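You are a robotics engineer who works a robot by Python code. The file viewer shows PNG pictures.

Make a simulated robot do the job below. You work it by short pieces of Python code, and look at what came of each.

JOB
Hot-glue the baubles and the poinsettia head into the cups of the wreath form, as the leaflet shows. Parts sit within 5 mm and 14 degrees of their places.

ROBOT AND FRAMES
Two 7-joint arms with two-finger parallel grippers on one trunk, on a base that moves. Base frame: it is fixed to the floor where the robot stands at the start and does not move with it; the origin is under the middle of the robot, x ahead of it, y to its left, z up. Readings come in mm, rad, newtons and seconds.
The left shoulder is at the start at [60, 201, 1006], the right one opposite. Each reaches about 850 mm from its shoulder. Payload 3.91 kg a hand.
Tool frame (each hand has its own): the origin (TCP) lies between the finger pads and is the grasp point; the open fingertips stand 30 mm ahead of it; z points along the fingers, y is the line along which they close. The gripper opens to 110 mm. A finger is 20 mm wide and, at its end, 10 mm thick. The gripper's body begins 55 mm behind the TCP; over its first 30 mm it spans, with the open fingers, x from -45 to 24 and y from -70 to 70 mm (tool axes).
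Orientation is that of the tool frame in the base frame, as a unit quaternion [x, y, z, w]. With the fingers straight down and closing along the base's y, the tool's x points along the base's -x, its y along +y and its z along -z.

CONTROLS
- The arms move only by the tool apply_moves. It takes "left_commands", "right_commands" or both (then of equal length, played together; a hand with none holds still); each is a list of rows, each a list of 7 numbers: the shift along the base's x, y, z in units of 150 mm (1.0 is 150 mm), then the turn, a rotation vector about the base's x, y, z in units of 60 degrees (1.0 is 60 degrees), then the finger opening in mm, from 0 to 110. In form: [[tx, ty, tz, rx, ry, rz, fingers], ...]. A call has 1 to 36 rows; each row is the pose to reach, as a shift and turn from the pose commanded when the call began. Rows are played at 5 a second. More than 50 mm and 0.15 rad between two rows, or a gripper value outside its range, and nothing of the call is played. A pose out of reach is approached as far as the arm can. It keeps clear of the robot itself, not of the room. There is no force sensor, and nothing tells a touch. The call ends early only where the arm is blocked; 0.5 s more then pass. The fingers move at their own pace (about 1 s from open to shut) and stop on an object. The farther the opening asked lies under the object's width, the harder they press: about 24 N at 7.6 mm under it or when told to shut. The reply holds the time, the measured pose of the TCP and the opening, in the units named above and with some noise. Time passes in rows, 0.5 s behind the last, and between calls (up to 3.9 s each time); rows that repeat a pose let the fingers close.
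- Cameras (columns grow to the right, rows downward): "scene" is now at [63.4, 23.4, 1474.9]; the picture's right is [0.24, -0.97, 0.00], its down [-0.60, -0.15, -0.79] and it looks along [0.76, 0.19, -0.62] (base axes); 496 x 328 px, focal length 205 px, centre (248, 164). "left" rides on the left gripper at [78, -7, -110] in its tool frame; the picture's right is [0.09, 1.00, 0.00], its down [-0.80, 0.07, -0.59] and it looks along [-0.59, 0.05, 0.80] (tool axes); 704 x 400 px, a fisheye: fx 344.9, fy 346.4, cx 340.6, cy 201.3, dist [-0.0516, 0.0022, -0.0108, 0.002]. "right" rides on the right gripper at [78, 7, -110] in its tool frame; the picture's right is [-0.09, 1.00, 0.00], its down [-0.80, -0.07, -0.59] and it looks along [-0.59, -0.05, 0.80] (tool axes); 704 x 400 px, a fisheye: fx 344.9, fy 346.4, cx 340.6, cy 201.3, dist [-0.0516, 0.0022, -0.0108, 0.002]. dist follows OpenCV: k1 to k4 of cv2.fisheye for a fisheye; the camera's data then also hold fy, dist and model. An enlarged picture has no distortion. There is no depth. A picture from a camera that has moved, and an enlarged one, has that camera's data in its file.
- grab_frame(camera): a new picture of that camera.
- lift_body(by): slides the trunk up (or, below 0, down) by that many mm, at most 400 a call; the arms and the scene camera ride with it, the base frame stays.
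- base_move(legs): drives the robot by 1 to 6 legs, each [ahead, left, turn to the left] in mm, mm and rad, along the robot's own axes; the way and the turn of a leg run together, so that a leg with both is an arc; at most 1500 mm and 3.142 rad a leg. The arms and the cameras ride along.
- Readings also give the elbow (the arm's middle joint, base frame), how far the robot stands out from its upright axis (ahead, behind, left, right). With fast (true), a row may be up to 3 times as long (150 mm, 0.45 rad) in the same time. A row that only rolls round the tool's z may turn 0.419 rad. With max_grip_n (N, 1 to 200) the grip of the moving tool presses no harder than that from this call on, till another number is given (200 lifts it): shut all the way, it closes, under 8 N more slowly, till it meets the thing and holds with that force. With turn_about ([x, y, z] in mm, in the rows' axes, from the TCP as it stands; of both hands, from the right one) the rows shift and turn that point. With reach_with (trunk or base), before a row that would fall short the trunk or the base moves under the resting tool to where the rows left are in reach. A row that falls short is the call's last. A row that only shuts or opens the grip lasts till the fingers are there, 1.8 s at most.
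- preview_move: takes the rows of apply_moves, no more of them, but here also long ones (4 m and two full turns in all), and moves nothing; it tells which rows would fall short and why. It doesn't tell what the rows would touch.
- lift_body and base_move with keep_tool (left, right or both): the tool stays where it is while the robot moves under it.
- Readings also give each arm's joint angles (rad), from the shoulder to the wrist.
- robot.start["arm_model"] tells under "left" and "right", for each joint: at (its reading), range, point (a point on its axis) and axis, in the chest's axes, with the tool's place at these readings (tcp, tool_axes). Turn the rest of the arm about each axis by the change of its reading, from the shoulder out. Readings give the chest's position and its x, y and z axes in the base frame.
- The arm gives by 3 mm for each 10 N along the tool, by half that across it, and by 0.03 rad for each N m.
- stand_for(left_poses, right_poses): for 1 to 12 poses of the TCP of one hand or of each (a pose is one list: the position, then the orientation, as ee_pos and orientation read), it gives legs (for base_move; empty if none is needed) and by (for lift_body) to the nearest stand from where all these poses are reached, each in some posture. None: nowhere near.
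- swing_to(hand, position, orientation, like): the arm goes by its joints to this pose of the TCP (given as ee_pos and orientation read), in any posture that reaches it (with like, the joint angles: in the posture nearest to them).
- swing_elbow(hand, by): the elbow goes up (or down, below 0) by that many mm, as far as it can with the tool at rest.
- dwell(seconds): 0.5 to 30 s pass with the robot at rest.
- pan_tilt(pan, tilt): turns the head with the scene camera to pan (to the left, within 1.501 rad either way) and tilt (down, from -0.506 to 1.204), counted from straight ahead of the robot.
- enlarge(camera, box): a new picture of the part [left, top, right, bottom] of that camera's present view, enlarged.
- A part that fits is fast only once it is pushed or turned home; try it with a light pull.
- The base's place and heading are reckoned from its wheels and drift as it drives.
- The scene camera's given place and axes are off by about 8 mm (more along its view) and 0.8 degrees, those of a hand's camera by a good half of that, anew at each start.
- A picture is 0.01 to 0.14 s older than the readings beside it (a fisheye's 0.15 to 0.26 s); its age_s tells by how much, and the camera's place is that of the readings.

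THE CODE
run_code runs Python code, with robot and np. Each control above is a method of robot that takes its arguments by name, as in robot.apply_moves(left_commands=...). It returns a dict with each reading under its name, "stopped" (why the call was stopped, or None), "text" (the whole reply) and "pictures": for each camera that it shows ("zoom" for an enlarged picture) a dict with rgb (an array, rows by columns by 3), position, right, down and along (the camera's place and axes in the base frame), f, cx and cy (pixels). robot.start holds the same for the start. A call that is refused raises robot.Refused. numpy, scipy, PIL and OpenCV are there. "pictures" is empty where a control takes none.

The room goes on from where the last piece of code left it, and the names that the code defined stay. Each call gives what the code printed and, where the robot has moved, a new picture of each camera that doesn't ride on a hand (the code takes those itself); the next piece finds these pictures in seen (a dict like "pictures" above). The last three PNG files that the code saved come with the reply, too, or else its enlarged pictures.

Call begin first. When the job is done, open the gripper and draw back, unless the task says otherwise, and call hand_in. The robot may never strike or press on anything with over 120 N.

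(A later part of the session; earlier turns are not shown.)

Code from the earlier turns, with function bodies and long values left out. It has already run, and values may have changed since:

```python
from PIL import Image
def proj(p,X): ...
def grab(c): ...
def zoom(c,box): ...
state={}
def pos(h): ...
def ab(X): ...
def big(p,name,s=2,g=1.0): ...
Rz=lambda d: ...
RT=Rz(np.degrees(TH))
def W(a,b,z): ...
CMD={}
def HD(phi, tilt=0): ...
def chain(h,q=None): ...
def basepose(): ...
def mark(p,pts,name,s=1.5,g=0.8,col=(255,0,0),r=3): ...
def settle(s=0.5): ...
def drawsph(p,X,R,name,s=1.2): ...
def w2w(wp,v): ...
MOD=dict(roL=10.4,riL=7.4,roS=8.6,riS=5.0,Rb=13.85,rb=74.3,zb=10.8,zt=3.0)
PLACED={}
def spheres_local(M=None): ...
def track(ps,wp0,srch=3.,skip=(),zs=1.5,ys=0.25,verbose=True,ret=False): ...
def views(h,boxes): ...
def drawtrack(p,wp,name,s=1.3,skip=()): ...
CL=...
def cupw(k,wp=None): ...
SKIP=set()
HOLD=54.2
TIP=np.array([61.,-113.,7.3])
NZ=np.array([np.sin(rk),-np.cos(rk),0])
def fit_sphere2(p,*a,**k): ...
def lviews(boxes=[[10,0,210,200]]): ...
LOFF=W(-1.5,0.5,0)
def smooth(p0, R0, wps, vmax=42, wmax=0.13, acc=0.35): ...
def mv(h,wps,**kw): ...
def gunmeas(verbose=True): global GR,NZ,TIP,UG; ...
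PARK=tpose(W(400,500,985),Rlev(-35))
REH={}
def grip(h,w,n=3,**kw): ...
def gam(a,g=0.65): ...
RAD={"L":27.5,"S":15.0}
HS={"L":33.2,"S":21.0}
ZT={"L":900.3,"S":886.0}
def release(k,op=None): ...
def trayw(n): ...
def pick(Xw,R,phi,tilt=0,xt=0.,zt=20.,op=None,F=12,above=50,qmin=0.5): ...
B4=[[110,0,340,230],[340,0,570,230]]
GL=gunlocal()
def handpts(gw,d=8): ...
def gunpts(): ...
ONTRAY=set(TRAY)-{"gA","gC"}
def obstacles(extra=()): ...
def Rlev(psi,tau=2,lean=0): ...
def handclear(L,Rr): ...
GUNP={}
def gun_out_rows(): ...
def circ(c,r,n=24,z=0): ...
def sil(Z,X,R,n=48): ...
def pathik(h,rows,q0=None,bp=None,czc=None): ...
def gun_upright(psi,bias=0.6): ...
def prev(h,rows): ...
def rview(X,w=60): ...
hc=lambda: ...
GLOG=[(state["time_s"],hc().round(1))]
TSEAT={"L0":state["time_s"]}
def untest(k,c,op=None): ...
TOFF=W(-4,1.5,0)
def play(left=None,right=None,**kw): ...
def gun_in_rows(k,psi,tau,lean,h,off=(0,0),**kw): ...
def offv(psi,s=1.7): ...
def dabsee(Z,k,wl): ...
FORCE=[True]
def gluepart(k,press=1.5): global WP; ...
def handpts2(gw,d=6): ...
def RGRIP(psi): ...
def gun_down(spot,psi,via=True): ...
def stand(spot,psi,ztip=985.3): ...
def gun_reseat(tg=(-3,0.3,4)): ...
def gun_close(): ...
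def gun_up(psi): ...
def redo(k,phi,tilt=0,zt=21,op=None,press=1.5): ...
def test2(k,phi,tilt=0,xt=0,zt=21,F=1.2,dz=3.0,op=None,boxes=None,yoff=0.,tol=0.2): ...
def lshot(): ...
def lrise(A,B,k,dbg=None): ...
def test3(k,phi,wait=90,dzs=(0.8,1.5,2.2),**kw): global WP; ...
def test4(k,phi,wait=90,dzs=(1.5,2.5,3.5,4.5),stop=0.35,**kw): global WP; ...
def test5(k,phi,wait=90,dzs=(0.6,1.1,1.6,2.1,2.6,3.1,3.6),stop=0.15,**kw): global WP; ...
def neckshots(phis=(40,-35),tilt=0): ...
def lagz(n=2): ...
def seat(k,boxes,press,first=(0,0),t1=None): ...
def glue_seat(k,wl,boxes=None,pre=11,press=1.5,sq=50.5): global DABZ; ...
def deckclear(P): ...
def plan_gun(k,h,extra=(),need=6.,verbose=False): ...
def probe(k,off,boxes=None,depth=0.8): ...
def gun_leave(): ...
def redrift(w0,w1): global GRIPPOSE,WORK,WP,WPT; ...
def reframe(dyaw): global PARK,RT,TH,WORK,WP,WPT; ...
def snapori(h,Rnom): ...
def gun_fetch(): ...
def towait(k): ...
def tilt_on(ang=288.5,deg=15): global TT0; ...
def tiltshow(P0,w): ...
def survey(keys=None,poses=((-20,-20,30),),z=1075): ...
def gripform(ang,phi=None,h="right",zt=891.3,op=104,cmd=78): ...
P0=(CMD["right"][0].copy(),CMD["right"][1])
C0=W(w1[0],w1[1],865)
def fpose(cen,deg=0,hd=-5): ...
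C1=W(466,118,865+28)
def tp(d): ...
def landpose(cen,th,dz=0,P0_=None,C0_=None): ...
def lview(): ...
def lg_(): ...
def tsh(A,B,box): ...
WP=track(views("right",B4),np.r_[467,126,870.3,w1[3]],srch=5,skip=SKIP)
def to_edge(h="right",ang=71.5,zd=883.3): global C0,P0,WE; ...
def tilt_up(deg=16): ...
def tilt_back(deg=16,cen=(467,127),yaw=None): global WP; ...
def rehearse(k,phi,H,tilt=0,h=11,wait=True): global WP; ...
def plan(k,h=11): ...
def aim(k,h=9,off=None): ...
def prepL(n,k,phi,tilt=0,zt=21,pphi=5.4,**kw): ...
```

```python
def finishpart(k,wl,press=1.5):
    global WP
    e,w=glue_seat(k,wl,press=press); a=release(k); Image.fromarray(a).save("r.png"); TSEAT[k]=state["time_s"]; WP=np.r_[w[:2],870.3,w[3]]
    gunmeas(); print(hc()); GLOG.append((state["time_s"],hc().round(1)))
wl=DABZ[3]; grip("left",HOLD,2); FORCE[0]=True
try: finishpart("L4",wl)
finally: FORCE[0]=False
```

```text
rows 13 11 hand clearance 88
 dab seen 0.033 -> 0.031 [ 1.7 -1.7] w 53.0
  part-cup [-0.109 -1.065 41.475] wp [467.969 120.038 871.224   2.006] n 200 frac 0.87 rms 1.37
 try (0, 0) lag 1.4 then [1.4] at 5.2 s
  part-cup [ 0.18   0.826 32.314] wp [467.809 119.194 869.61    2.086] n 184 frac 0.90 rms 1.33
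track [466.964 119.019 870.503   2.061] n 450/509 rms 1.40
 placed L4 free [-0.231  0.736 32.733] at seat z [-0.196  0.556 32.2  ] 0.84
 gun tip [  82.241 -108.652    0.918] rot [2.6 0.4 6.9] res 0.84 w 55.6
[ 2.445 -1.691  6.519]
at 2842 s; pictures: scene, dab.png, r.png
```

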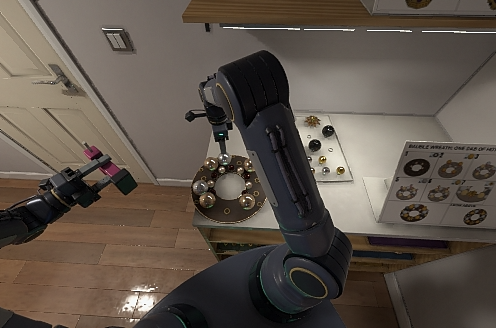

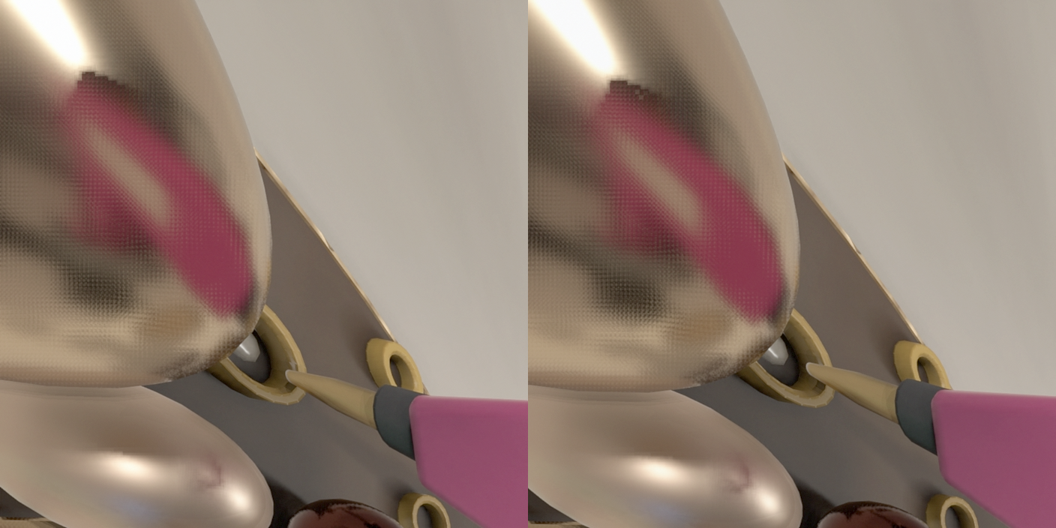

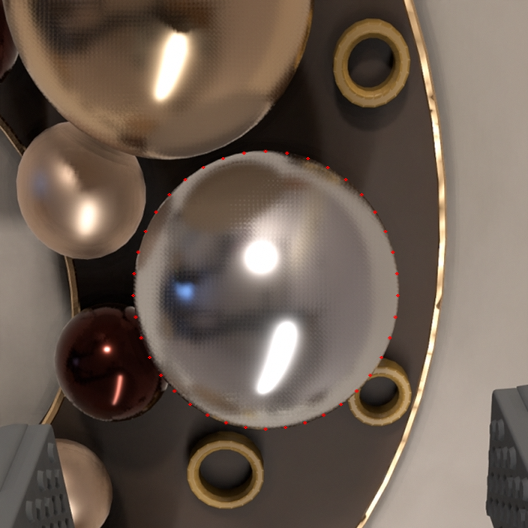

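```python
def seen_from(o,X):
    C,Rs=obstacles(); d=X-o; L=np.linalg.norm(d); d/=L; t=(C-o)@d; m=(t>0)&(t<L); 
    return not (np.linalg.norm((C-o)[m]-t[m,None]*d,axis=1)<Rs[m]+0.5).any()
def glue_seat(k,wl,boxes=None,pre=11,press=1.5,sq=50.5):
    global DABZ
    boxes=boxes or B4; r=REH[k]; H=r["H"]; L=gun_out_rows()
    for dl in range(3,12):
        Rr=[tuple(CMD["right"])]*dl+smooth(*CMD["right"],[(r["hov"],r["R"]),(np.r_[r["hov"][:2],r["z"]+r.get("pre",pre)],None)],vmax=47,acc=0.4)
        c=handclear([l[:2] for l in L],Rr)
        if c>32: break
    print(" rows",len(L),len(Rr),"hand clearance %.0f"%c); assert c>32
    P=lviews([None])[0]; u,v=proj(P,cupw(k,wl)); l,t=int(np.clip(u-32,0,640)),int(np.clip(v-35,0,330)); box=[l,t,l+70,t+70]; d0=lviews([box])[0]; f0=dabsee(d0,k,wl)
    vis=k[0]!="S" and all(seen_from(P["position"],x) for x in circ(cupw(k,wl),4,8))
    t0=state["time_s"]; w1=grip("left",sq,2); t1=state["time_s"]; d1=lviews([box])[0]; f1=dabsee(d1,k,wl); DABZ=(d0,d1,k,wl)
    Image.fromarray(np.hstack([gam(d0["rgb"]),gam(d1["rgb"])])).resize((1056,528)).save("dab.png"); print(" dab seen %.3f -> %.3f"%(f0[0],f1[0]),f1[1],"w",w1,"cup in view",vis)
    if ((vis and f1[0]-f0[0]<0.015) or w1>54) and not FORCE[0]:
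        grip("left",HOLD,1); raise RuntimeError("no dab seen")
    play(left=L,right=Rr)
    e,w,t=seat(k,boxes,press,r.get("first",(0,0)),t1); return e,w
Xs=trayw("sC")+TOFF; Rh=HD(5.4,10); top=Xs-Rh.apply([0,0,22])
print(ab(Xs),prev("right",smooth(*CMD["right"],[(np.r_[top[:2],1010],Rh),(top,None)])))
lg=prepL("sC","L7",12.5,tilt=10,zt=22)
```

```text
[ 832.5  -131.55  899.2 ] every row is in reach
 hover [ 831.481 -131.183  898.852] [ 831.284 -131.192  899.2  ] 0.9
 at [ 831.689 -131.402  898.656] [-0.045 -0.199 -0.01 ] 0.89
 held [-0.735 -0.134 22.404] 0.96 55.0 55.0
 in hand [-0.807 -0.113 22.579] 0.94
  part-cup [  0.193   1.214 117.441] wp [467.765 118.046 870.441   2.   ] n 423 frac 0.90 rms 1.29
 q [-0.339, 0.342, -0.452, 2.101, -0.436, 0.569, 0.525]
 off (0.2, 0) above rim [-1.3 -0.4 -6.7] down [ 0.3 -0.4 -1. ] lag 0.5 form [467.1 118.4 870.6   2.1]
 gun plan (-30, 3, 0, 10.1)
at 2868 s; pictures: scene, p.png
```

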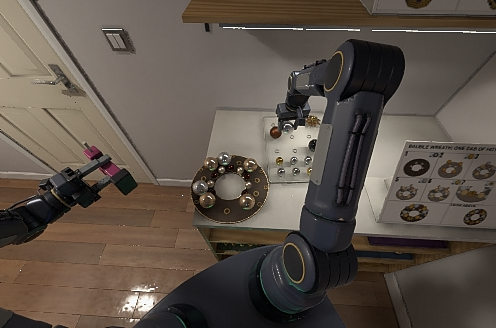

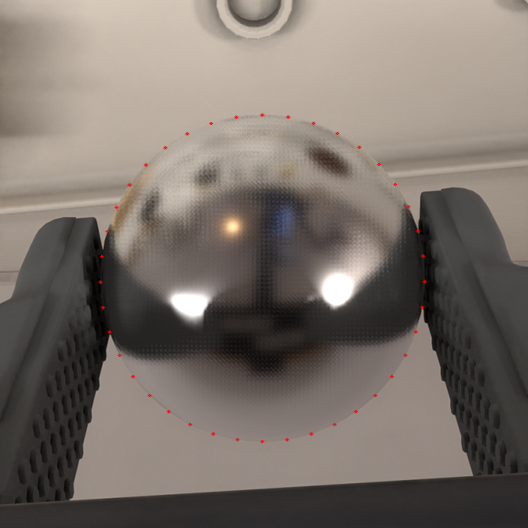

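```python
gluepart("L7")
```

```text
gun tip [  83.849 -107.707    1.231] rot [2.2 1.  7.7] res 0.81 w 55.7
 tip-cup [ 0.4 -0.5 37.8] wl [467.4 119.7 870.1   1.9] 100 0.93 1.06 lag [-0.3 -1.8 -0.2]
 tip-cup [-0.5  1.5 10.2] wl [467.7 118.7 869.1   1.9] 112 0.97 0.86 lag [-1.2 -0.2  1.2]
 tip-cup [-0.  -0.1  9. ] wl [467.6 118.9 869.2   1.9] 108 0.97 0.95 lag [ 0.1 -0.6  0.2]
 rows 16 11 hand clearance 50
 dab seen 0.000 -> 0.155 [1.7 0.2] w 52.4 cup in view True
  part-cup [ 0.655 -0.209 42.397] wp [466.361 118.045 871.246   2.05 ] n 225 frac 0.95 rms 1.40
LAG right [-1.286  0.525  4.438]
 try (0, 0) lag 4.4 then [4.4 4.4 4.4] at 5.7 s
LAG right [1.687 1.428 5.338]
 try (1.1, 0) lag 5.3 then [1.9] at 8.8 s
  part-cup [-0.997 -0.    32.313] wp [466.239 117.684 869.642   2.046] n 178 frac 0.96 rms 1.25
track [466.521 117.428 871.081   1.973] n 431/476 rms 1.33
 placed L7 free [-1.185  0.378 32.501] at seat z [-1.043  0.402 32.2  ] 0.81
 gun tip [  83.171 -108.573    1.059] rot [2.1 2.  6.9] res 0.86 w 55.8
[ 3.603 -1.507  7.762]
at 2891 s; pictures: scene, dab.png, r.png
```

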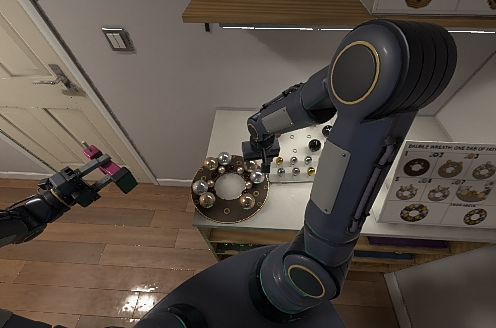

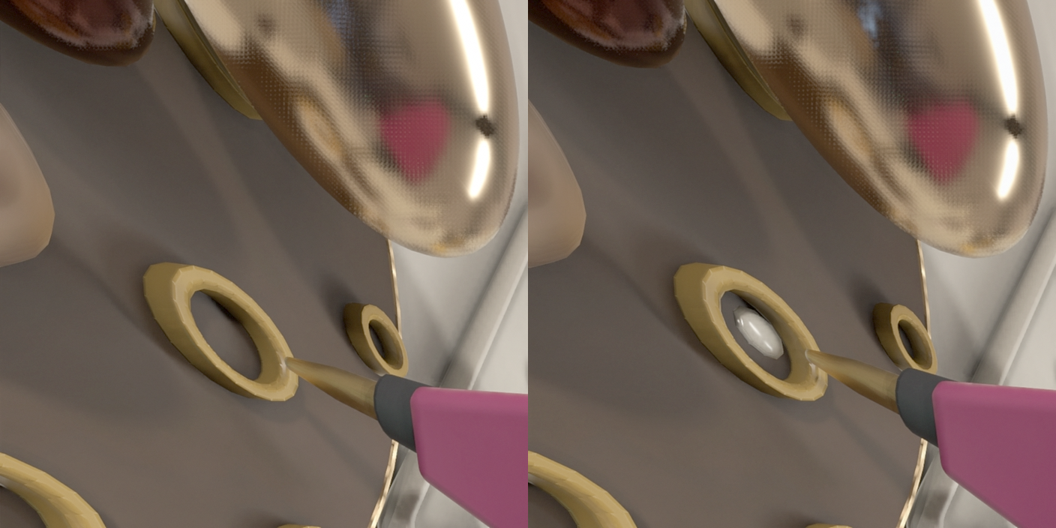

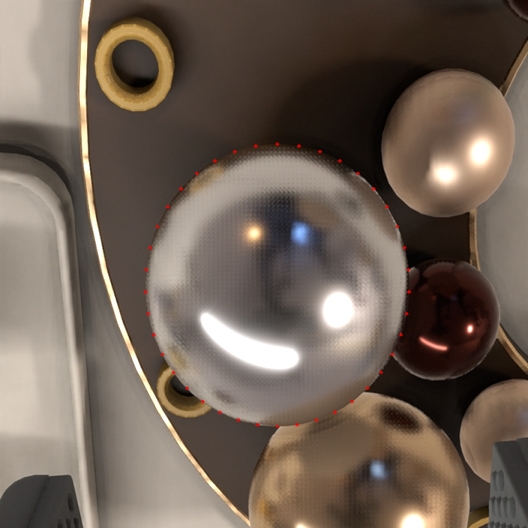

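```python
mv("left",[(PARK[0]+W(-30,80,0),None)],vmax=30)
settle(20)
to_edge(zd=884.3)
mv("right",[fpose(C1)],vmax=12,acc=0.2); settle()
def scn(box=[170,130,290,250]): return zoom("scene",box)
S0_=scn(); big(S0_,"s.png",2,0.7); tiltshow(P0,WE)
```

```text
track [467.447 117.259 870.073   2.01 ] n 403/474 rms 1.34
track [467.281 118.025 870.887   2.179] n 301/336 rms 1.37
[-1.406 -0.933 -0.9  ]
form grip 91.0
track [465.395 205.95  871.238   1.238] n 115/120 rms 1.28
deep 91.1
track [465.255 205.143 870.694   0.847] n 111/115 rms 1.13
track [465.212 205.042 875.468   0.809] n 107/114 rms 1.68
track [465.151 205.064 898.353   0.774] n 110/115 rms 1.09
at 2940 s; pictures: scene, s.png, l.png
```

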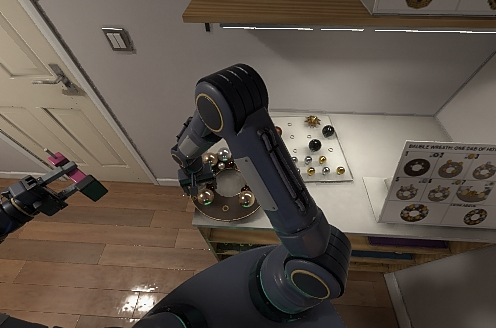

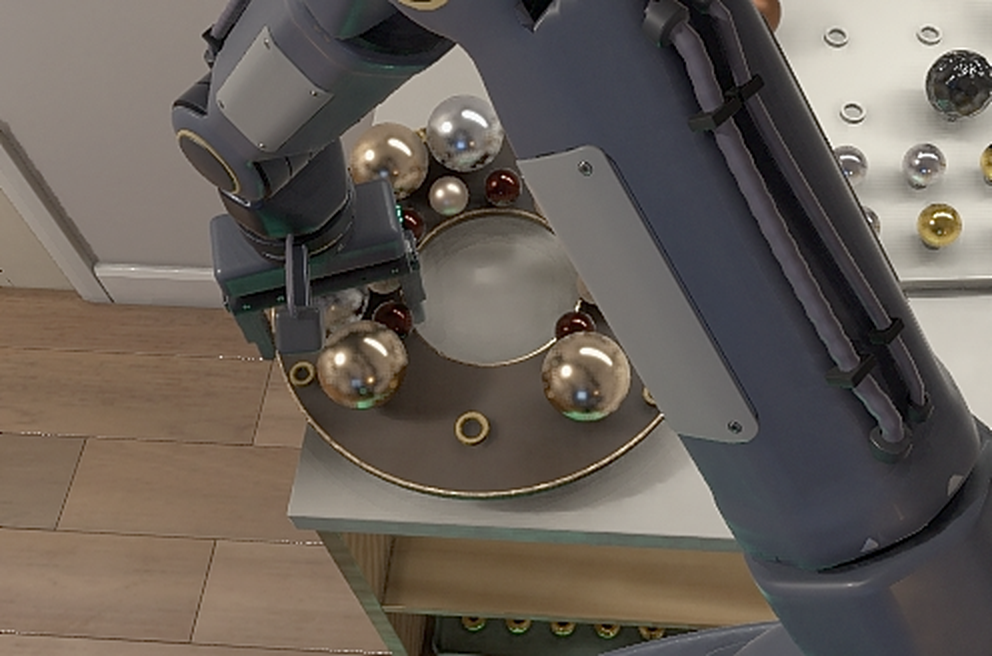

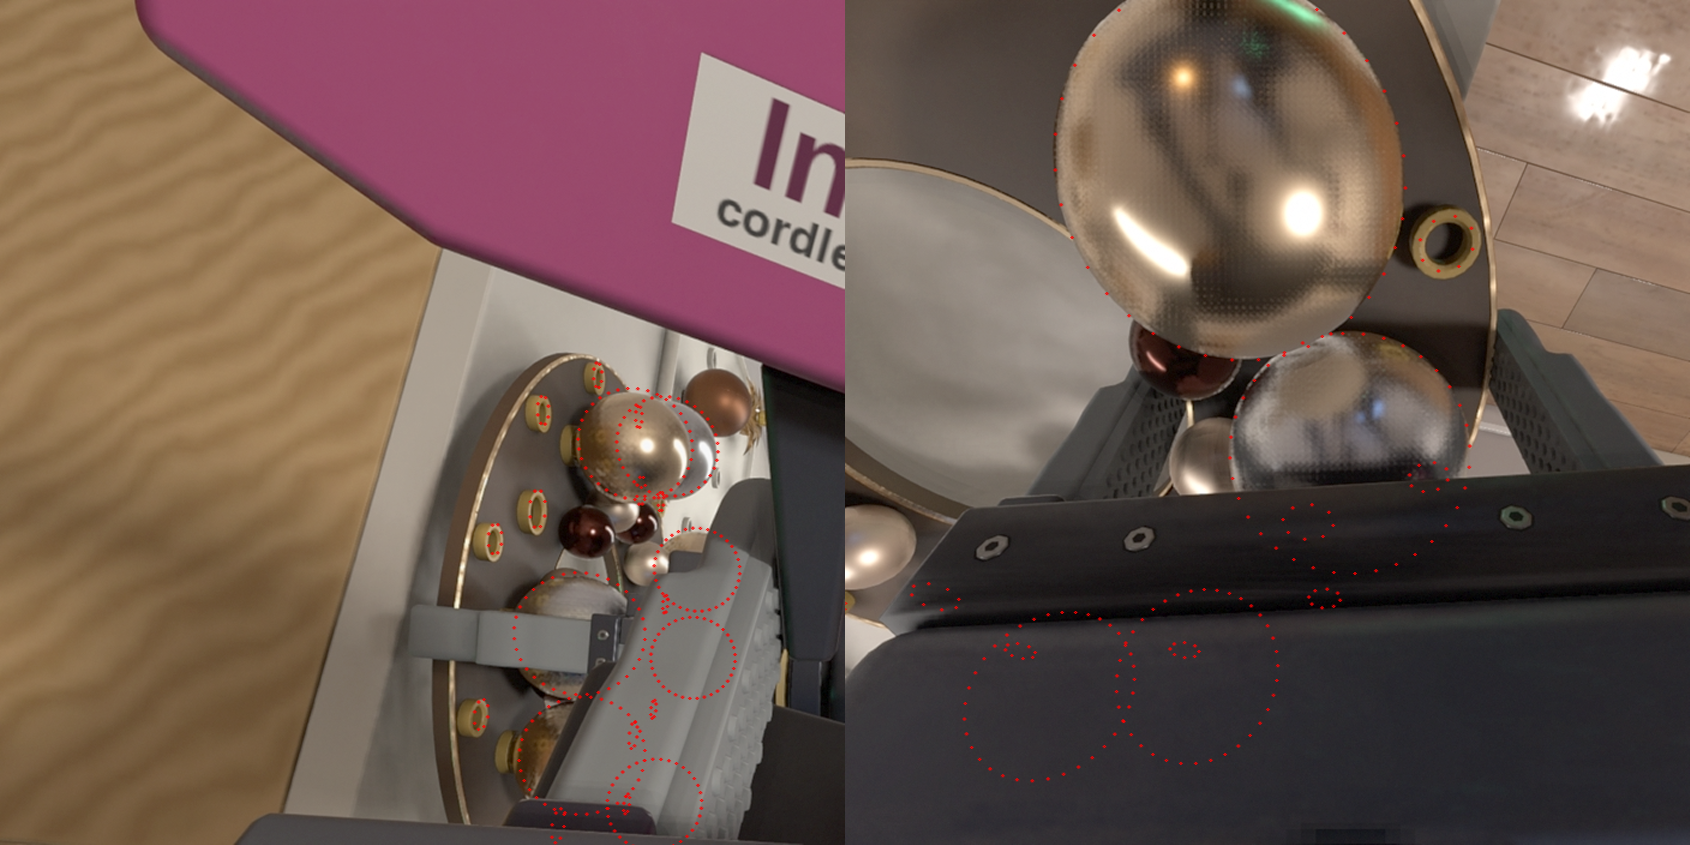

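```python
C1=W(466,110,865+28)
def tp(d,hd=10): return fpose(C1+[0,0,152*np.sin(np.radians(abs(d)))-min(abs(d),10)],d,hd)
def rigidcheck(box=[175,135,285,215],name="s.png",h="right",cam="scene"):
    Z=zoom("scene",box) if cam=="scene" else views(cam,[box])[0]
    Rn=CMD[h][1]*P0[1].inv(); T=lambda X: CMD[h][0]+Rn.apply(np.array(X)-P0[0])
    items=[(k,T(w2w(WE,PLACED[k][0])),abs(PLACED[k][1])) for k in PLACED if k!="P"]
    items+=[("b%d"%i,T(w2w(WE,c)),abs(R)) for i,(c,R) in enumerate(spheres_local()) if abs(abs(R)-MOD["Rb"])<0.01]
    return Z,items
play(right=[tp(d) for d in np.linspace(0,16,28)]); settle(1.5)
Z,items=rigidcheck(); print(Z["rgb"].shape,len(items))
mark(Z,[x for k,X,R in items for x in sil(Z,X,R,24)],"s.png",2,0.7,r=1); tiltshow(P0,WE)
```

```text
(328, 496, 3) 16
at 2948 s; pictures: scene, s.png, l.png
```

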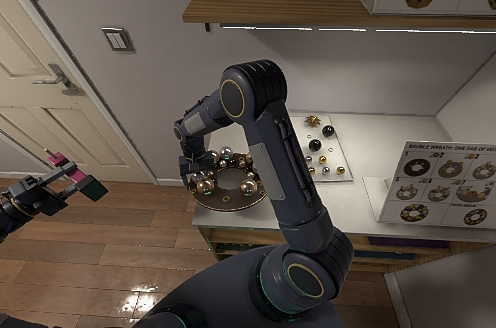

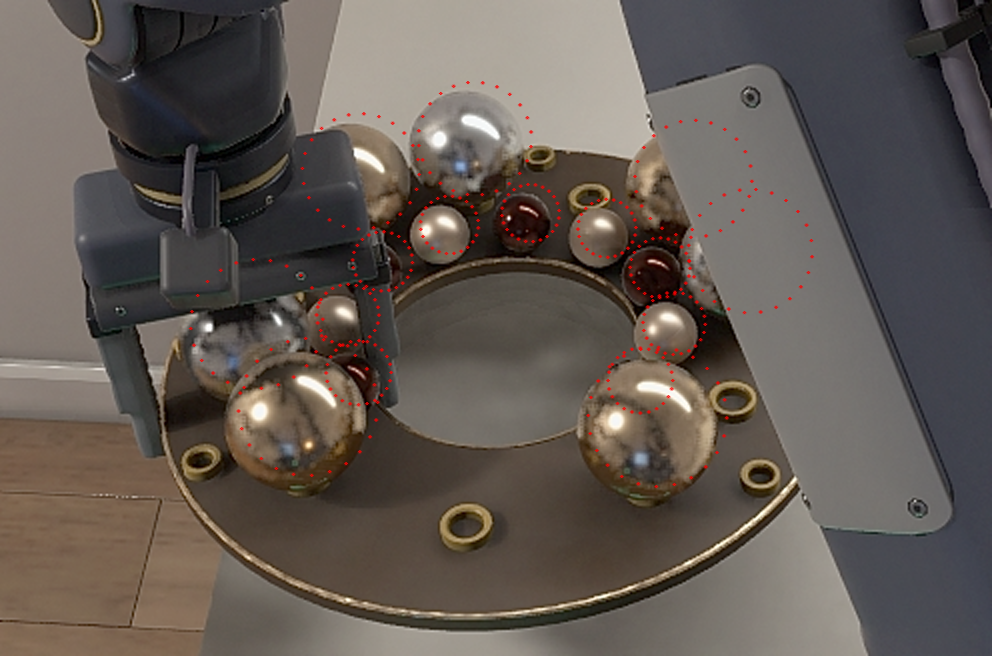

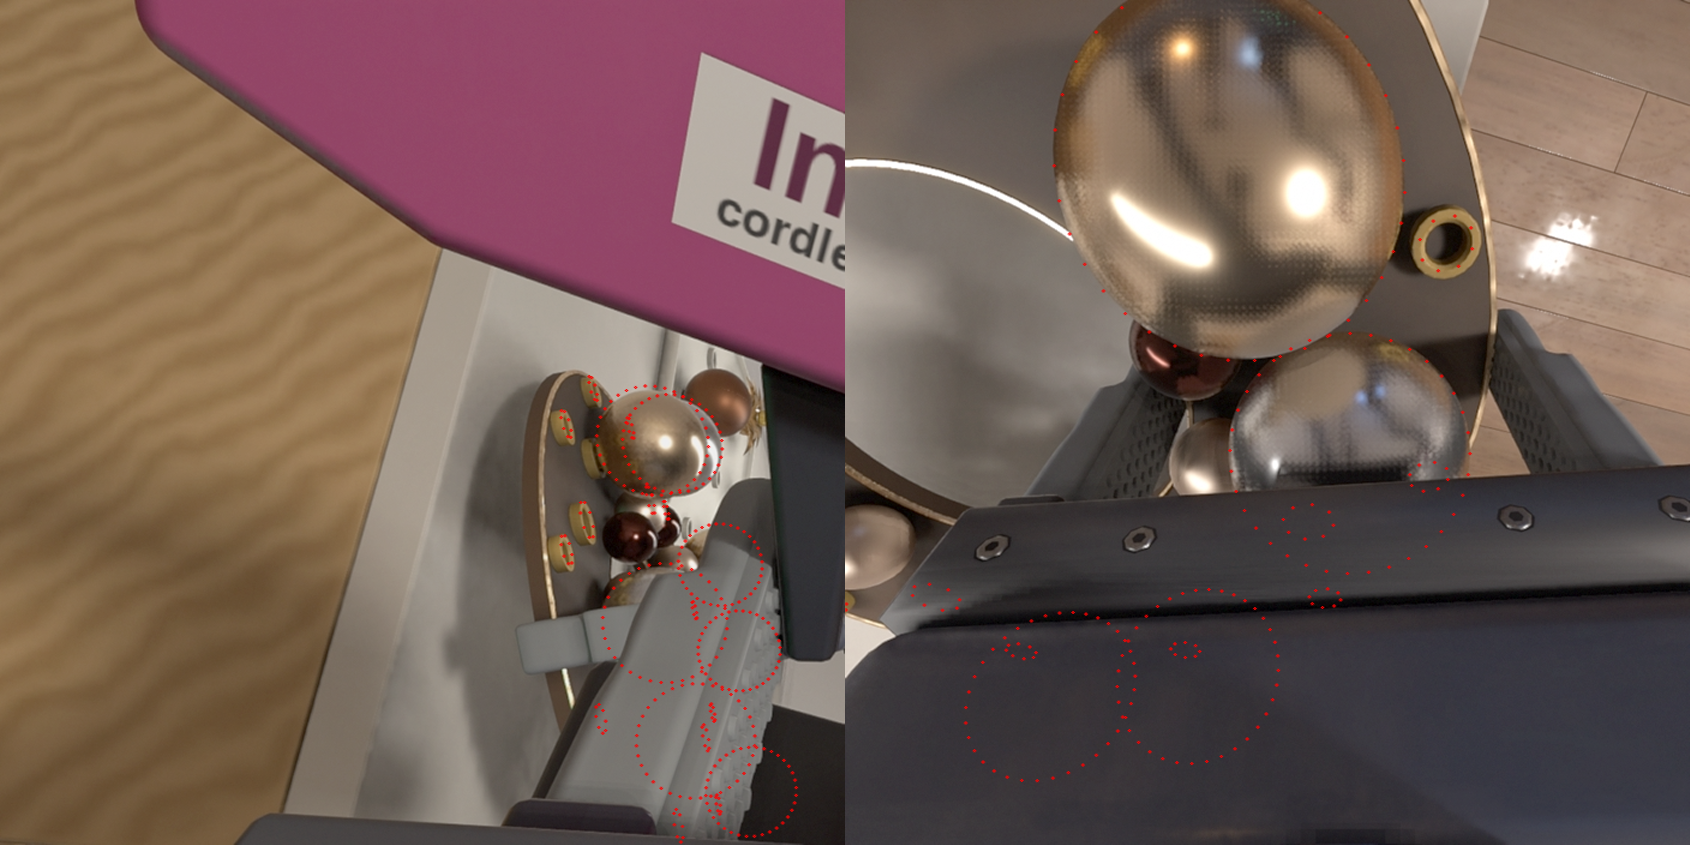

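```python
P=views("right",[None])[0]; print([(k,np.round(proj(P,X))) for k,X,R in items if k[0]=="L"])
bx=[0,190,140,330]; Za=views("right",[bx])[0]
play(right=[tp(d) for d in np.linspace(16,0,22)]); settle(1.0); Zb=views("right",[bx])[0]
Image.fromarray(np.hstack([gam(Za["rgb"]),gam(Zb["rgb"])])).save("r.png")
```

```text
[('L6', array([ 45., 282.])), ('L3', array([261., 354.])), ('L0', array([284.,  54.])), ('L9', array([-4., 46.])), ('L1', array([354., 219.])), ('L4', array([183., 355.])), ('L7', array([ -1., 213.]))]
at 2954 s; pictures: scene, r.png
```

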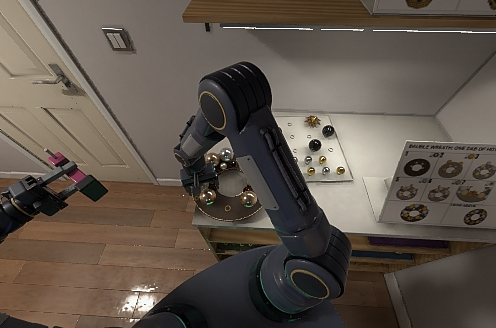

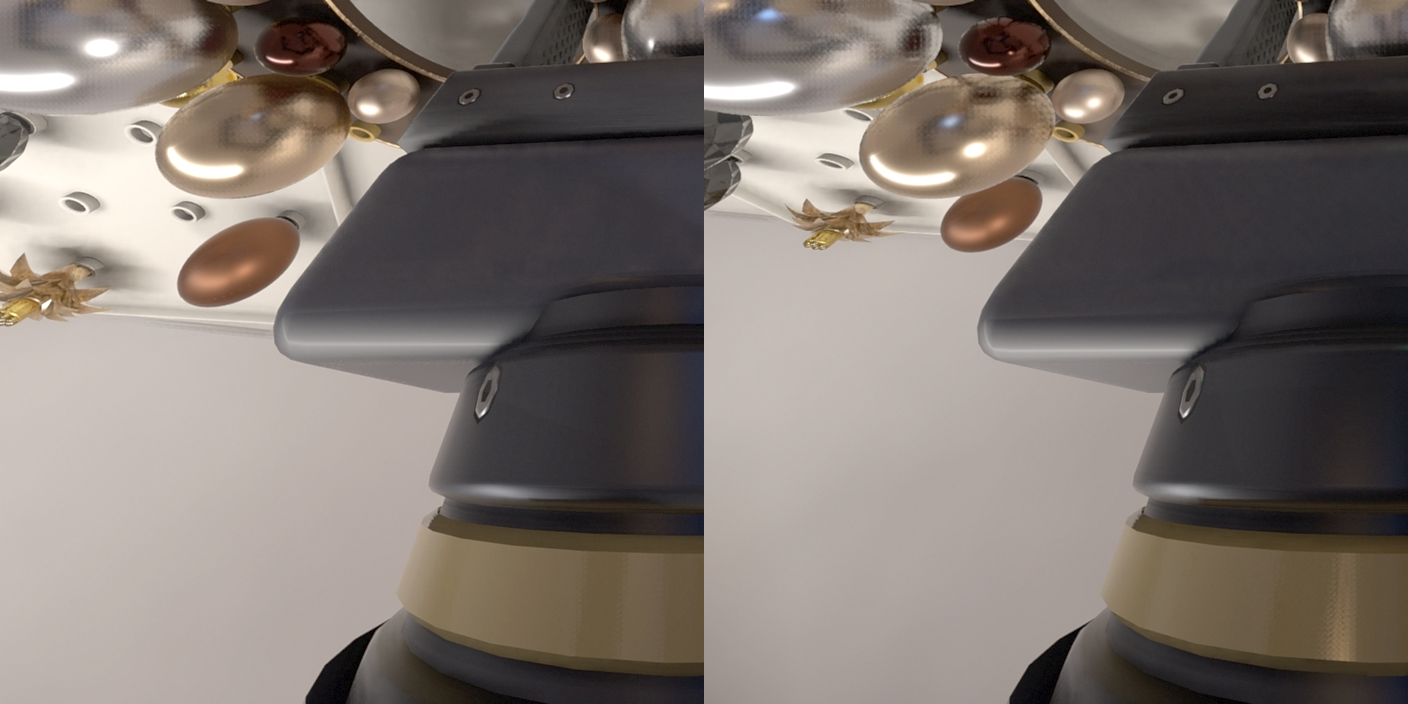

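```python
def tilt_back(deg=16,cen=(467,118),yaw=None):
    global WP
    if deg: play(right=[tp(d) for d in np.linspace(deg,0,21)])
    mv("right",[fpose(C0+[0,0,28])],vmax=12,acc=0.2); settle()
    mv("right",[fpose(C0+[0,0,3])],vmax=5); mv("right",[fpose(C0+[0,0,-0.3])],vmax=0.8); settle()
    grip("right",99,4); c=CMD["right"][0].copy(); mv("right",[(np.r_[c[:2],891.3],None)],vmax=3); grip("right",94.5,2); grip("right",78,4); settle()
    w=track(views("right",B4),WE,srch=3,skip=SKIP); Rr=Rz(0 if yaw is None else yaw-w[3]); c=CMD["right"][0]
    mv("right",[(W(cen[0],cen[1],0)+Rr.apply(c-W(w[0],w[1],0)),Rr*CMD["right"][1])],vmax=9,acc=0.2); settle()
    grip("right",102,4); c=CMD["right"][0]; mv("right",[(c+[0,0,12],None)],vmax=4); mv("right",[(np.r_[c[:2],1010],None)],vmax=20); settle()
    WP=track(views("right",B4),np.r_[cen,870.3,w[3] if yaw is None else yaw],srch=5,skip=SKIP); WP[2]=870.3
tilt_back(0,yaw=2)
mv("right",[(W(470,-120,1060),HD(5.4))]); mv("left",[PARK],vmax=30); settle(); gunmeas(); print(hc())
big(grab("scene"),"s.png",1,0.8)
```

```text
track [464.733 204.898 870.785   0.536] n 111/120 rms 1.10
track [466.561 117.779 870.894   1.853] n 500/588 rms 1.38
 gun tip [  83.413 -108.446    1.137] rot [2.1 2.  7. ] res 0.84 w 55.8
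[ 3.644 -1.524  7.757]
at 2981 s; pictures: scene, s.png
```

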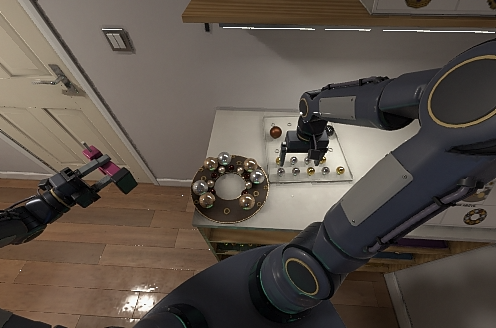

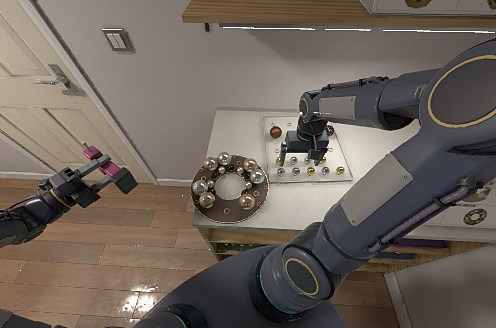

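```python
allk=[k for k in CL if k not in PLACED and k!="P"]
def standclear(spot,psi,extra=()):
    Ru=gun_upright(psi,1.0); zs=985.3-Ru.apply(TIP)[2]; obs=obstacles(extra); P=Ru.apply(np.vstack([gunpts(),handpts(70,6)]))+W(*spot,zs)
    P=P[P[:,2]<965]; d=(np.linalg.norm(P[:,None]-obs[0][None],axis=2)-obs[1]); Gp=(Ru.apply(GL@GR.T+TIP)+W(*spot,zs)); ft=Gp[Gp[:,2]<866]@RT.as_matrix()
    return round(d.min(),1),ft.min(0).round(),ft.max(0).round()
for spot in [(712,176),(720,176),(728,176),(720,186),(728,186)]: print(spot,standclear(spot,-45),standclear(spot,-45,allk)[0], prev("left",smooth(*CMD["left"],[(W(560,330,1060),Rlev(-45)),(W(*spot,1030),Rlev(-45)),(W(*spot,1012),gun_upright(-45,1.0)),(W(*spot,940),None)],vmax=100,wmax=0.3,acc=1))[:100])
```

```text
(712, 176) (np.float64(6.5), array([669., 129., 856.]), array([770., 232., 866.])) 6.5 every row is in reach
(720, 176) (np.float64(11.3), array([677., 129., 856.]), array([778., 232., 866.])) 11.3 every row is in reach
(728, 176) (np.float64(17.1), array([685., 129., 856.]), array([786., 232., 866.])) 17.1 left hand would fall short: row 10 (row 10: joint 4 at its end (1 is at the shoulder); short by 31.0
(720, 186) (np.float64(16.6), array([677., 139., 856.]), array([778., 242., 866.])) 16.6 left hand would fall short: row 10 (row 10: joint 4 at its end (1 is at the shoulder); short by 7.0 
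(728, 186) (np.float64(21.9), array([685., 139., 856.]), array([786., 242., 866.])) 20.0 left hand would fall short: row 10 (row 10: joint 4 at its end (1 is at the shoulder); short by 37.0
at 2981 s; pictures: scene
```

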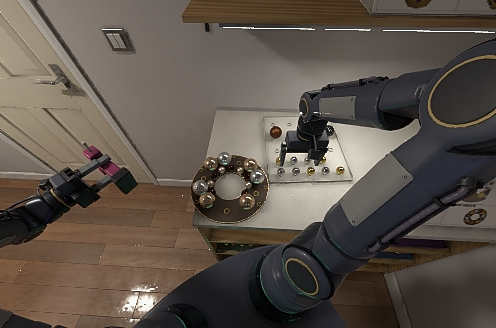

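```python
res=[]
for psi in (-60,-52,-45,-38,-30):
    for spot in [(690,180),(700,180),(710,180),(718,178),(700,172),(710,172)]:
        c,lo,hi=standclear(spot,psi,allk); Ru=gun_upright(psi,1.0)
        if c>9 and hi[1]<238:
            t=prev("left",smooth(*CMD["left"],[(W(560,330,1060),Rlev(psi)),(W(*spot,1030),Rlev(psi)),(W(*spot,1012),Ru),(W(*spot,936),None),(W(*spot,936)+Ru.apply([0,0,9]),None)],vmax=100,wmax=0.3,acc=1))
            print(psi,spot,c,hi,t[:90])
```

```text
-60 (690, 180) 11.9 [752. 228. 866.] left hand would fall short: row 7, 8, 9, 10 (row 7: joint 4 at its end (1 is at the should
-60 (700, 180) 14.9 [762. 228. 866.] left hand would fall short: row 5, 6, 7, 8, 9, 10 (row 5: joint 4 at its end (1 is at the 
-60 (710, 180) 20.0 [772. 228. 866.] left hand would fall short: row 5, 6, 7, 8, 9, 10 (row 5: joint 4 at its end (1 is at the 
-60 (718, 178) 24.5 [780. 226. 866.] left hand would fall short: row 5, 6, 7, 8, 9, 10 (row 5: joint 4 at its end (1 is at the 
-60 (700, 172) 14.2 [762. 220. 866.] left hand would fall short: row 5, 6, 7, 8, 9, 10 (row 5: joint 4 at its end (1 is at the 
-60 (710, 172) 18.5 [772. 220. 866.] left hand would fall short: row 5, 6, 7, 8, 9, 10 (row 5: joint 4 at its end (1 is at the 
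-52 (700, 180) 11.8 [761. 232. 866.] left hand would fall short: row 10 (row 10: joint 4 at its end (1 is at the shoulder); sho
-52 (710, 180) 15.8 [771. 232. 866.] left hand would fall short: row 10 (row 10: joint 4 at its end (1 is at the shoulder); sho
-52 (718, 178) 18.5 [779. 230. 866.] left hand would fall short: row 7, 8, 9, 10 (row 7: joint 4 at its end (1 is at the should
-52 (710, 172) 15.1 [771. 224. 866.] left hand would fall short: row 10 (row 10: joint 4 at its end (1 is at the shoulder); sho
-45 (718, 178) 11.0 [776. 234. 866.] left hand would fall short: row 10 (row 10: joint 4 at its end (1 is at the shoulder); sho
at 2981 s; pictures: scene
```

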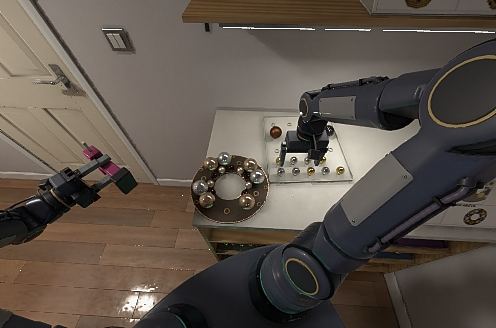

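```python
print([x.round() for x in chain("right")],[x.round() for x in chain("left")],state["trunk travel left (down, up)"],state["chest position"])
bp=basepose()
for psi,spot in [(-45,(722,176)),(-52,(712,176)),(-52,(720,176)),(-55,(712,176))]:
    Ru=gun_upright(psi,1.0); P=W(*spot,936)+Ru.apply([0,0,9]); wrist=P-Ru.apply([0,0,205]); sh=W(*chain("left")[0])
    print(psi,spot,standclear(spot,psi,allk)[0],[round(np.linalg.norm(wrist-sh+[0,0,dz])) for dz in (0,60,100,140)])
for dz in (0,80,120):
    o=pathik("right",[tuple(CMD["right"])],czc=state["chest position"][2]-dz)[0]; print(dz,o[2],round(o[3],2))
```

```text
[array([ 163., -117., 1135.]), array([ 235., -205., 1453.]), array([ 469., -121., 1265.]), array([ 468., -121., 1060.])] [array([ -41.,  230., 1135.]), array([  42.,  468., 1361.]), array([ 191.,  559., 1102.]), array([ 359.,  441., 1096.])] [-579.0, 11.0] [-9.5, 27.4, 1134.6]
-45 (722, 176) 12.7 [660, 646, 640, 636]
-52 (712, 176) 16.0 [670, 657, 651, 647]
-52 (720, 176) 19.0 [678, 664, 658, 655]
-55 (712, 176) 17.3 [679, 666, 660, 656]
0 [array([ 165., -120., 1135.]), array([ 237., -207., 1453.]), array([ 470., -120., 1265.])] 0.58
80 [array([ 165., -120., 1055.]), array([ 202., -242., 1368.]), array([ 470., -120., 1265.])] 0.72
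120 [array([ 165., -120., 1015.]), array([ 193., -251., 1325.]), array([ 470., -120., 1265.])] 0.63
at 2981 s; pictures: none, as the robot has not moved
```

```python
def regrip_eval(spot,psi):
    Ru=gun_upright(psi,1.0); zs=985.3-Ru.apply(TIP)[2]; p1=W(*spot,zs-1); n=ab(Ru.apply(NZ)); Rg=RGRIP(psi); p2=p1+Ru.apply(hc())-Rg.apply([-3,0.3,4])
    obs=obstacles(allk); c=[]
    for p,R in ((p1,Ru),(p2,Rg)):
        P=R.apply(handpts(70,6))+p; c.append(round(float((np.linalg.norm(P[:,None]-obs[0][None],axis=2)-obs[1]).min()),1))
    t=prev("left",smooth(*CMD["left"],[(W(560,330,1060),Rlev(psi)),(W(*spot,1030),Rlev(psi)),(W(*spot,1012),Ru),(p1,Ru),(p2,Rg),(p2+W(4,0,0),Rg)],vmax=100,wmax=0.3,acc=1))
    return round(zs),ab(p2-p1).round(1),c,t[:130]
for psi,spot in [(-45,(718,177)),(-48,(712,178)),(-48,(715,176)),(-52,(705,176)),(-52,(708,172)),(-56,(696,174))]: print(psi,spot,*regrip_eval(spot,psi))
```

```text
-45 (718, 177) 935 [ 5.4 -0.4  5. ] [9.9, 8.0] left hand would fall short: row 11 (row 11: joint 4 at its end (1 is at the shoulder); short by 17.0 mm and 0.052 rad; the last po
-48 (712, 178) 935 [ 5.3 -0.7  5. ] [12.0, 9.1] left hand would fall short: row 11 (row 11: joint 4 at its end (1 is at the shoulder); short by 22.0 mm and 0.052 rad; the last po
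-48 (715, 176) 935 [ 5.3 -0.7  5. ] [13.0, 10.1] left hand would fall short: row 11 (row 11: joint 4 at its end (1 is at the shoulder); short by 29.0 mm and 0.07 rad; the last pos
-52 (705, 176) 935 [ 5.3 -1.1  5. ] [13.1, 11.0] left hand would fall short: row 10 (row 10: joint 4 at its end (1 is at the shoulder); short by 36.0 mm and 0.087 rad; the last po
-52 (708, 172) 935 [ 5.3 -1.1  5. ] [13.3, 10.9] left hand would fall short: row 11 (row 11: joint 4 at its end (1 is at the shoulder); short by 41.0 mm and 0.105 rad; the last po
-56 (696, 174) 935 [ 5.2 -1.4  5. ] [11.3, 10.7] left hand would fall short: row 10 (row 10: joint 4 at its end (1 is at the shoulder); short by 44.0 mm and 0.105 rad; the last po
at 2981 s; pictures: scene
```

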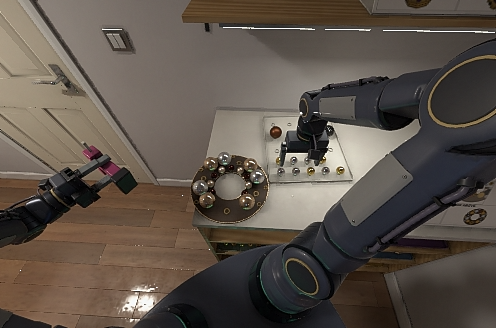

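```python
def slide_to(cen,yaw=None):
    global WP
    w=gripform(71.5); w=track(views("right",B4),w,srch=3,skip=SKIP); Rr=Rz(0 if yaw is None else yaw-w[3]); c=CMD["right"][0]
    mv("right",[(W(cen[0],cen[1],0)+Rr.apply(c-W(w[0],w[1],0)),Rr*CMD["right"][1])],vmax=5,acc=0.2); settle()
    grip("right",102,4); c=CMD["right"][0]; mv("right",[(c+[0,0,12],None)],vmax=4); mv("right",[(np.r_[c[:2],1010],None)],vmax=20); settle()
    WP=track(views("right",B4),np.r_[cen,870.3,w[3] if yaw is None else yaw],srch=5,skip=SKIP); WP[2]=870.3
slide_to((459,108),2)
mv("right",[(W(470,-120,1060),HD(5.4))])
for psi,spot in [(-45,(712,176)),(-45,(710,178))]: print(psi,spot,*regrip_eval(spot,psi))
big(zoom("scene",[180,135,300,235]),"s.png",1.5,0.7)
```

```text
track [467.132 117.95  871.219   1.955] n 402/470 rms 1.40
track [466.317 117.647 870.811   1.802] n 299/336 rms 1.34
[-2.743  0.662  0.7  ]
form grip 91.2
track [465.496 116.254 871.071   1.559] n 115/119 rms 1.18
track [458.573 108.183 871.188   1.911] n 504/585 rms 1.43
-45 (712, 176) 935 [ 5.4 -0.4  5. ] [15.9, 13.2] left hand would fall short: row 11 (row 11: joint 4 at its end (1 is at the shoulder); short by 6.0 mm and 0.017 rad; the last pos
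-45 (710, 178) 935 [ 5.4 -0.4  5. ] [15.7, 12.8] every row is in reach
at 3002 s; pictures: scene, s.png
```

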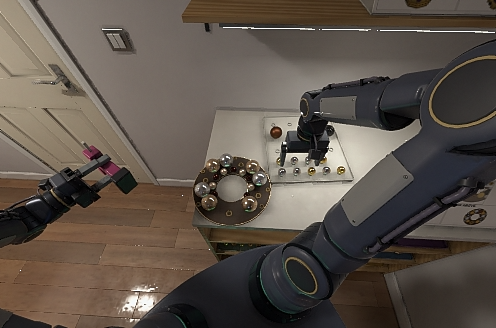

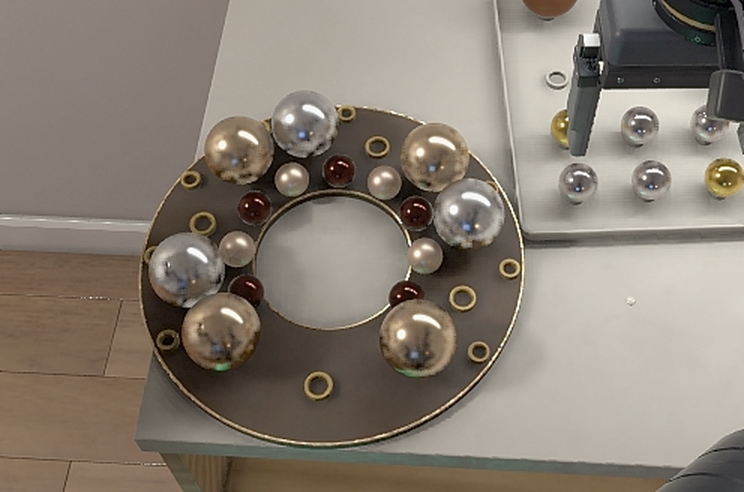

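```python
mv("right",[(W(560,-45,1030),HD(5.4))]); settle()
Z=rview(W(490,-42,865),150); pts=circ(W(WP[0],WP[1],868),150.5,200)
pts=[x for x in pts if (x-Z["position"])@Z["along"]>20]+sil(Z,trayw("ss1")+TOFF,15,24)
mark(Z,pts,"r.png",1.3,0.7,r=1)
```

```text
at 3004 s; pictures: scene, r.png
```

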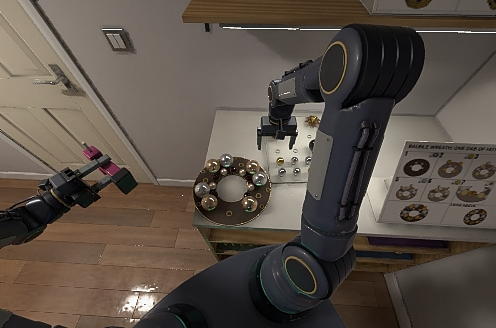

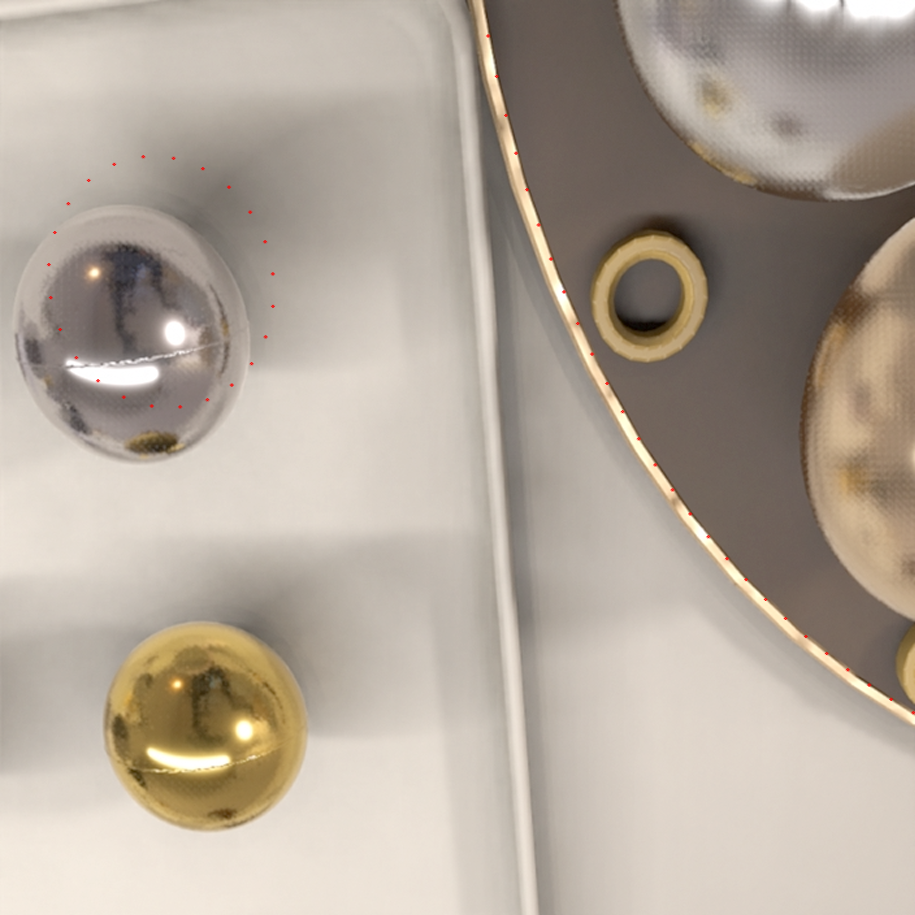

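```python
slide_to((459,114),2)
obsT={}
small=[n for n in ONTRAY if len(n)==3]
for (a_,b_) in [(560,-110),(640,-130),(570,-230),(650,-250),(590,-320)]:
    mv("right",[(W(a_,b_,1020),HD(5.4))]); settle(); P=views("right",[None])[0]
    for n in small+["cu","kA"]:
        R=15. if len(n)==3 else 27.78; Xg=trayw(n)+TOFF; u,v=proj(P,Xg)
        if not(150<u<540 and 45<v<190) or (v>110 and (abs(u-255)<50 or abs(u-435)<50)): continue
        hw=int(R/np.linalg.norm(Xg-P["position"])*345*2.0); l,t=int(np.clip(u-hw,0,704-2*hw)),int(np.clip(v-hw,0,400-2*hw)); Z=views("right",[[l,t,l+2*hw,t+2*hw]])[0]
        X,_,q=fit_sphere2(Z,Xg,R,srch=9,freeR=True); obsT.setdefault(n,[]).append((Z["position"],X,q)); print(n,ab(X-Xg).round(1),round(q,2))
Image.fromarray(drawsph(Z,X,R,None,0.6)).save("r.png")
```

```text
track [459.118 108.977 870.335   1.864] n 411/475 rms 1.35
track [459.089 108.678 870.018   1.929] n 289/334 rms 1.30
[-1.5  -0.83  2.2 ]
form grip 91.0
track [458.442 107.381 870.72    1.594] n 117/119 rms 1.30
track [457.375 113.44  870.604   1.458] n 429/591 rms 1.58
ss2 [ 4.2 -3.  14.3] 0.96
sg2 [-1.6  4.1 13.9] 1.0
ss5 [ 4.5  4.2 14.3] 0.87
sg3 [ 4.5  0.5 14. ] 0.99
ss3 [-2.5 -3.2 14.1] 0.84
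sg2 [ 2.8  2.9 13.9] 1.0
sg4 [ 18.6 -20.3 -47.7] 0.64
sg1 [ -1.8 -12.7  14.1] 0.98
ss1 [  5.4 -13.2  14.5] 0.96
sg2 [-0.1 -2.1 13.5] 0.98
ss5 [ 7.7 -2.9  5.3] 0.79
kA [ 6.4 -2.3 -5.6] 0.62
ss4 [ -0.6 -10.8  12.4] 0.91
sg2 [-0.3 -7.2 13.2] 0.98
at 3032 s; pictures: scene, r.png
```

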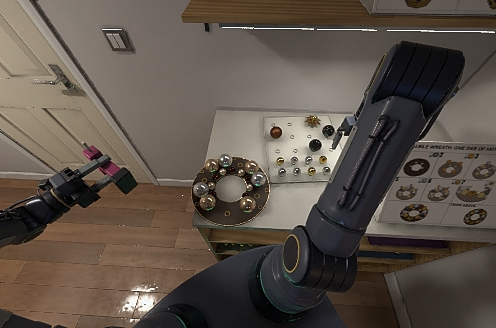

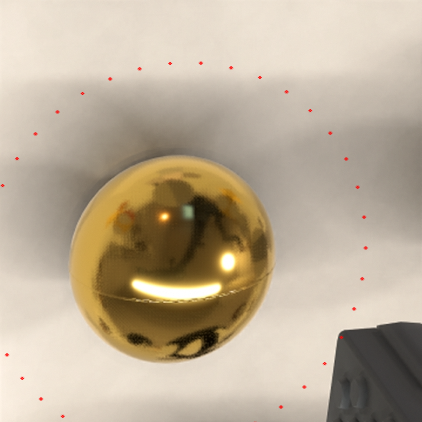

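```python
def trirays(L):
    A=np.zeros((3,3)); b=np.zeros(3)
    for o,X,q in L: d=(X-o)/np.linalg.norm(X-o); M=np.eye(3)-np.outer(d,d); A+=M; b+=M@o
    Y=np.linalg.solve(A,b); return Y,[round(float(np.linalg.norm(np.cross(Y-o,(X-o)/np.linalg.norm(X-o)))),2) for o,X,q in L],[round(15*np.linalg.norm(Y-o)/np.linalg.norm(X-o),2) for o,X,q in L]
Y,r_,Rr=trirays(obsT["sg2"]); print(ab(Y),r_,Rr)
for n,L in obsT.items():
    if len(n)==3:
        for o,X,q in L:
            if q>0.8: Xz=o+(X-o)*(Y[2]-o[2])/(X[2]-o[2]); print(n,ab(Xz-trayw(n)-TOFF)[:2].round(1),round(15*np.linalg.norm(Xz-o)/np.linalg.norm(X-o),2))
print(WP)
```

```text
[ 608.092 -258.817  886.855] [0.12, 0.13, 0.73, 0.64] [np.float64(15.85), np.float64(15.84), np.float64(15.81), np.float64(15.82)]
ss2 [ 7.1 -4.8] 15.88
sg2 [ 4.9 -3.7] 15.85
sg2 [ 5.1 -3.9] 15.85
sg2 [ 5.8 -3.5] 15.82
sg2 [ 4.4 -4. ] 15.8
ss5 [ 8.2 -4.2] 15.88
sg3 [ 7.8 -4.5] 15.85
ss3 [ 3.4 -4.7] 15.86
sg1 [ 3.3 -4.3] 15.86
ss1 [ 7.5 -5. ] 15.89
ss4 [ 3.5 -5. ] 15.75
[457.375 113.44  870.3     1.458]
at 3032 s; pictures: none, as the robot has not moved
```

```python
RAD["S"]=15.85; ZT["S"]=886.8; HS["S"]=19.8
TADJ={"ss2":(7.1,-4.8),"sg2":(5.0,-3.8),"ss5":(8.2,-4.2),"sg3":(7.8,-4.5),"ss3":(3.4,-4.7),"sg1":(3.3,-4.3),"ss1":(7.5,-5),"ss4":(3.5,-5),"sg4":(8.5,-4),"cu":(1,-2),"kA":(1.5,-2),"kB":(1.5,-1)}
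_trayw=trayw
def trayw(n): return _trayw(n)+W(*TADJ.get(n,(0,0)),0)
mv("right",[(W(470,-120,1060),HD(5.4))])
print(regrip_eval((710,178),-45))
def regrip(spot=(710,178)):
    gun_down(spot,-45); gun_reseat(); gun_close(); gun_up(-45)
regrip(); big(gunmeas(False),"l.png",0.7,0.8)
```

```text
(935, array([ 5.4, -0.4,  5. ]), [13.5, 10.8], 'every row is in reach')
 clear 49.6 226
 gun tip [  83.81  -108.04     0.846] rot [2.2 2.  7.1] res 0.83 w 55.7
 gun tip [  83.827 -108.034    0.857] rot [2.2 2.  7.1] res 0.84 w 55.7
 gun tip [  83.811 -108.034    0.906] rot [2.2 2.  7.1] res 0.83 w 55.7
 lag [-0.1 -0.5  0. ] [ 3.724 -1.363  7.738]
 gun tip [  82.462 -107.767   -0.068] rot [2.6 2.4 7. ] res 0.79 w 70.1
[ 2.765 -0.899  8.123] up [ 0.042 -0.055  0.998] tip [805.482 261.035 983.161]
 heading 47.75126228899411 turn 7.929125194987656
 gun tip [  88.28  -102.343   11.338] rot [ 0.6 -3.2 10.1] res 0.94 w 70.1
 hc [2.727 0.173 8.124]
 hc [-2.621  0.312  4.442]
 gun tip [  84.358 -105.328    2.712] rot [ 3.  -2.8 10.3] res 0.84 w 55.7
[-1.61  -3.128  4.687]
 gun tip [  85.141 -105.048    1.87 ] rot [ 3.3 -2.6 10.6] res 0.84 w 55.7
[-1.438 -3.385  4.703] [0.377, 0.654, -0.066, 1.805, -1.745, -1.319, -1.011]
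at 3077 s; pictures: scene, l.png
```

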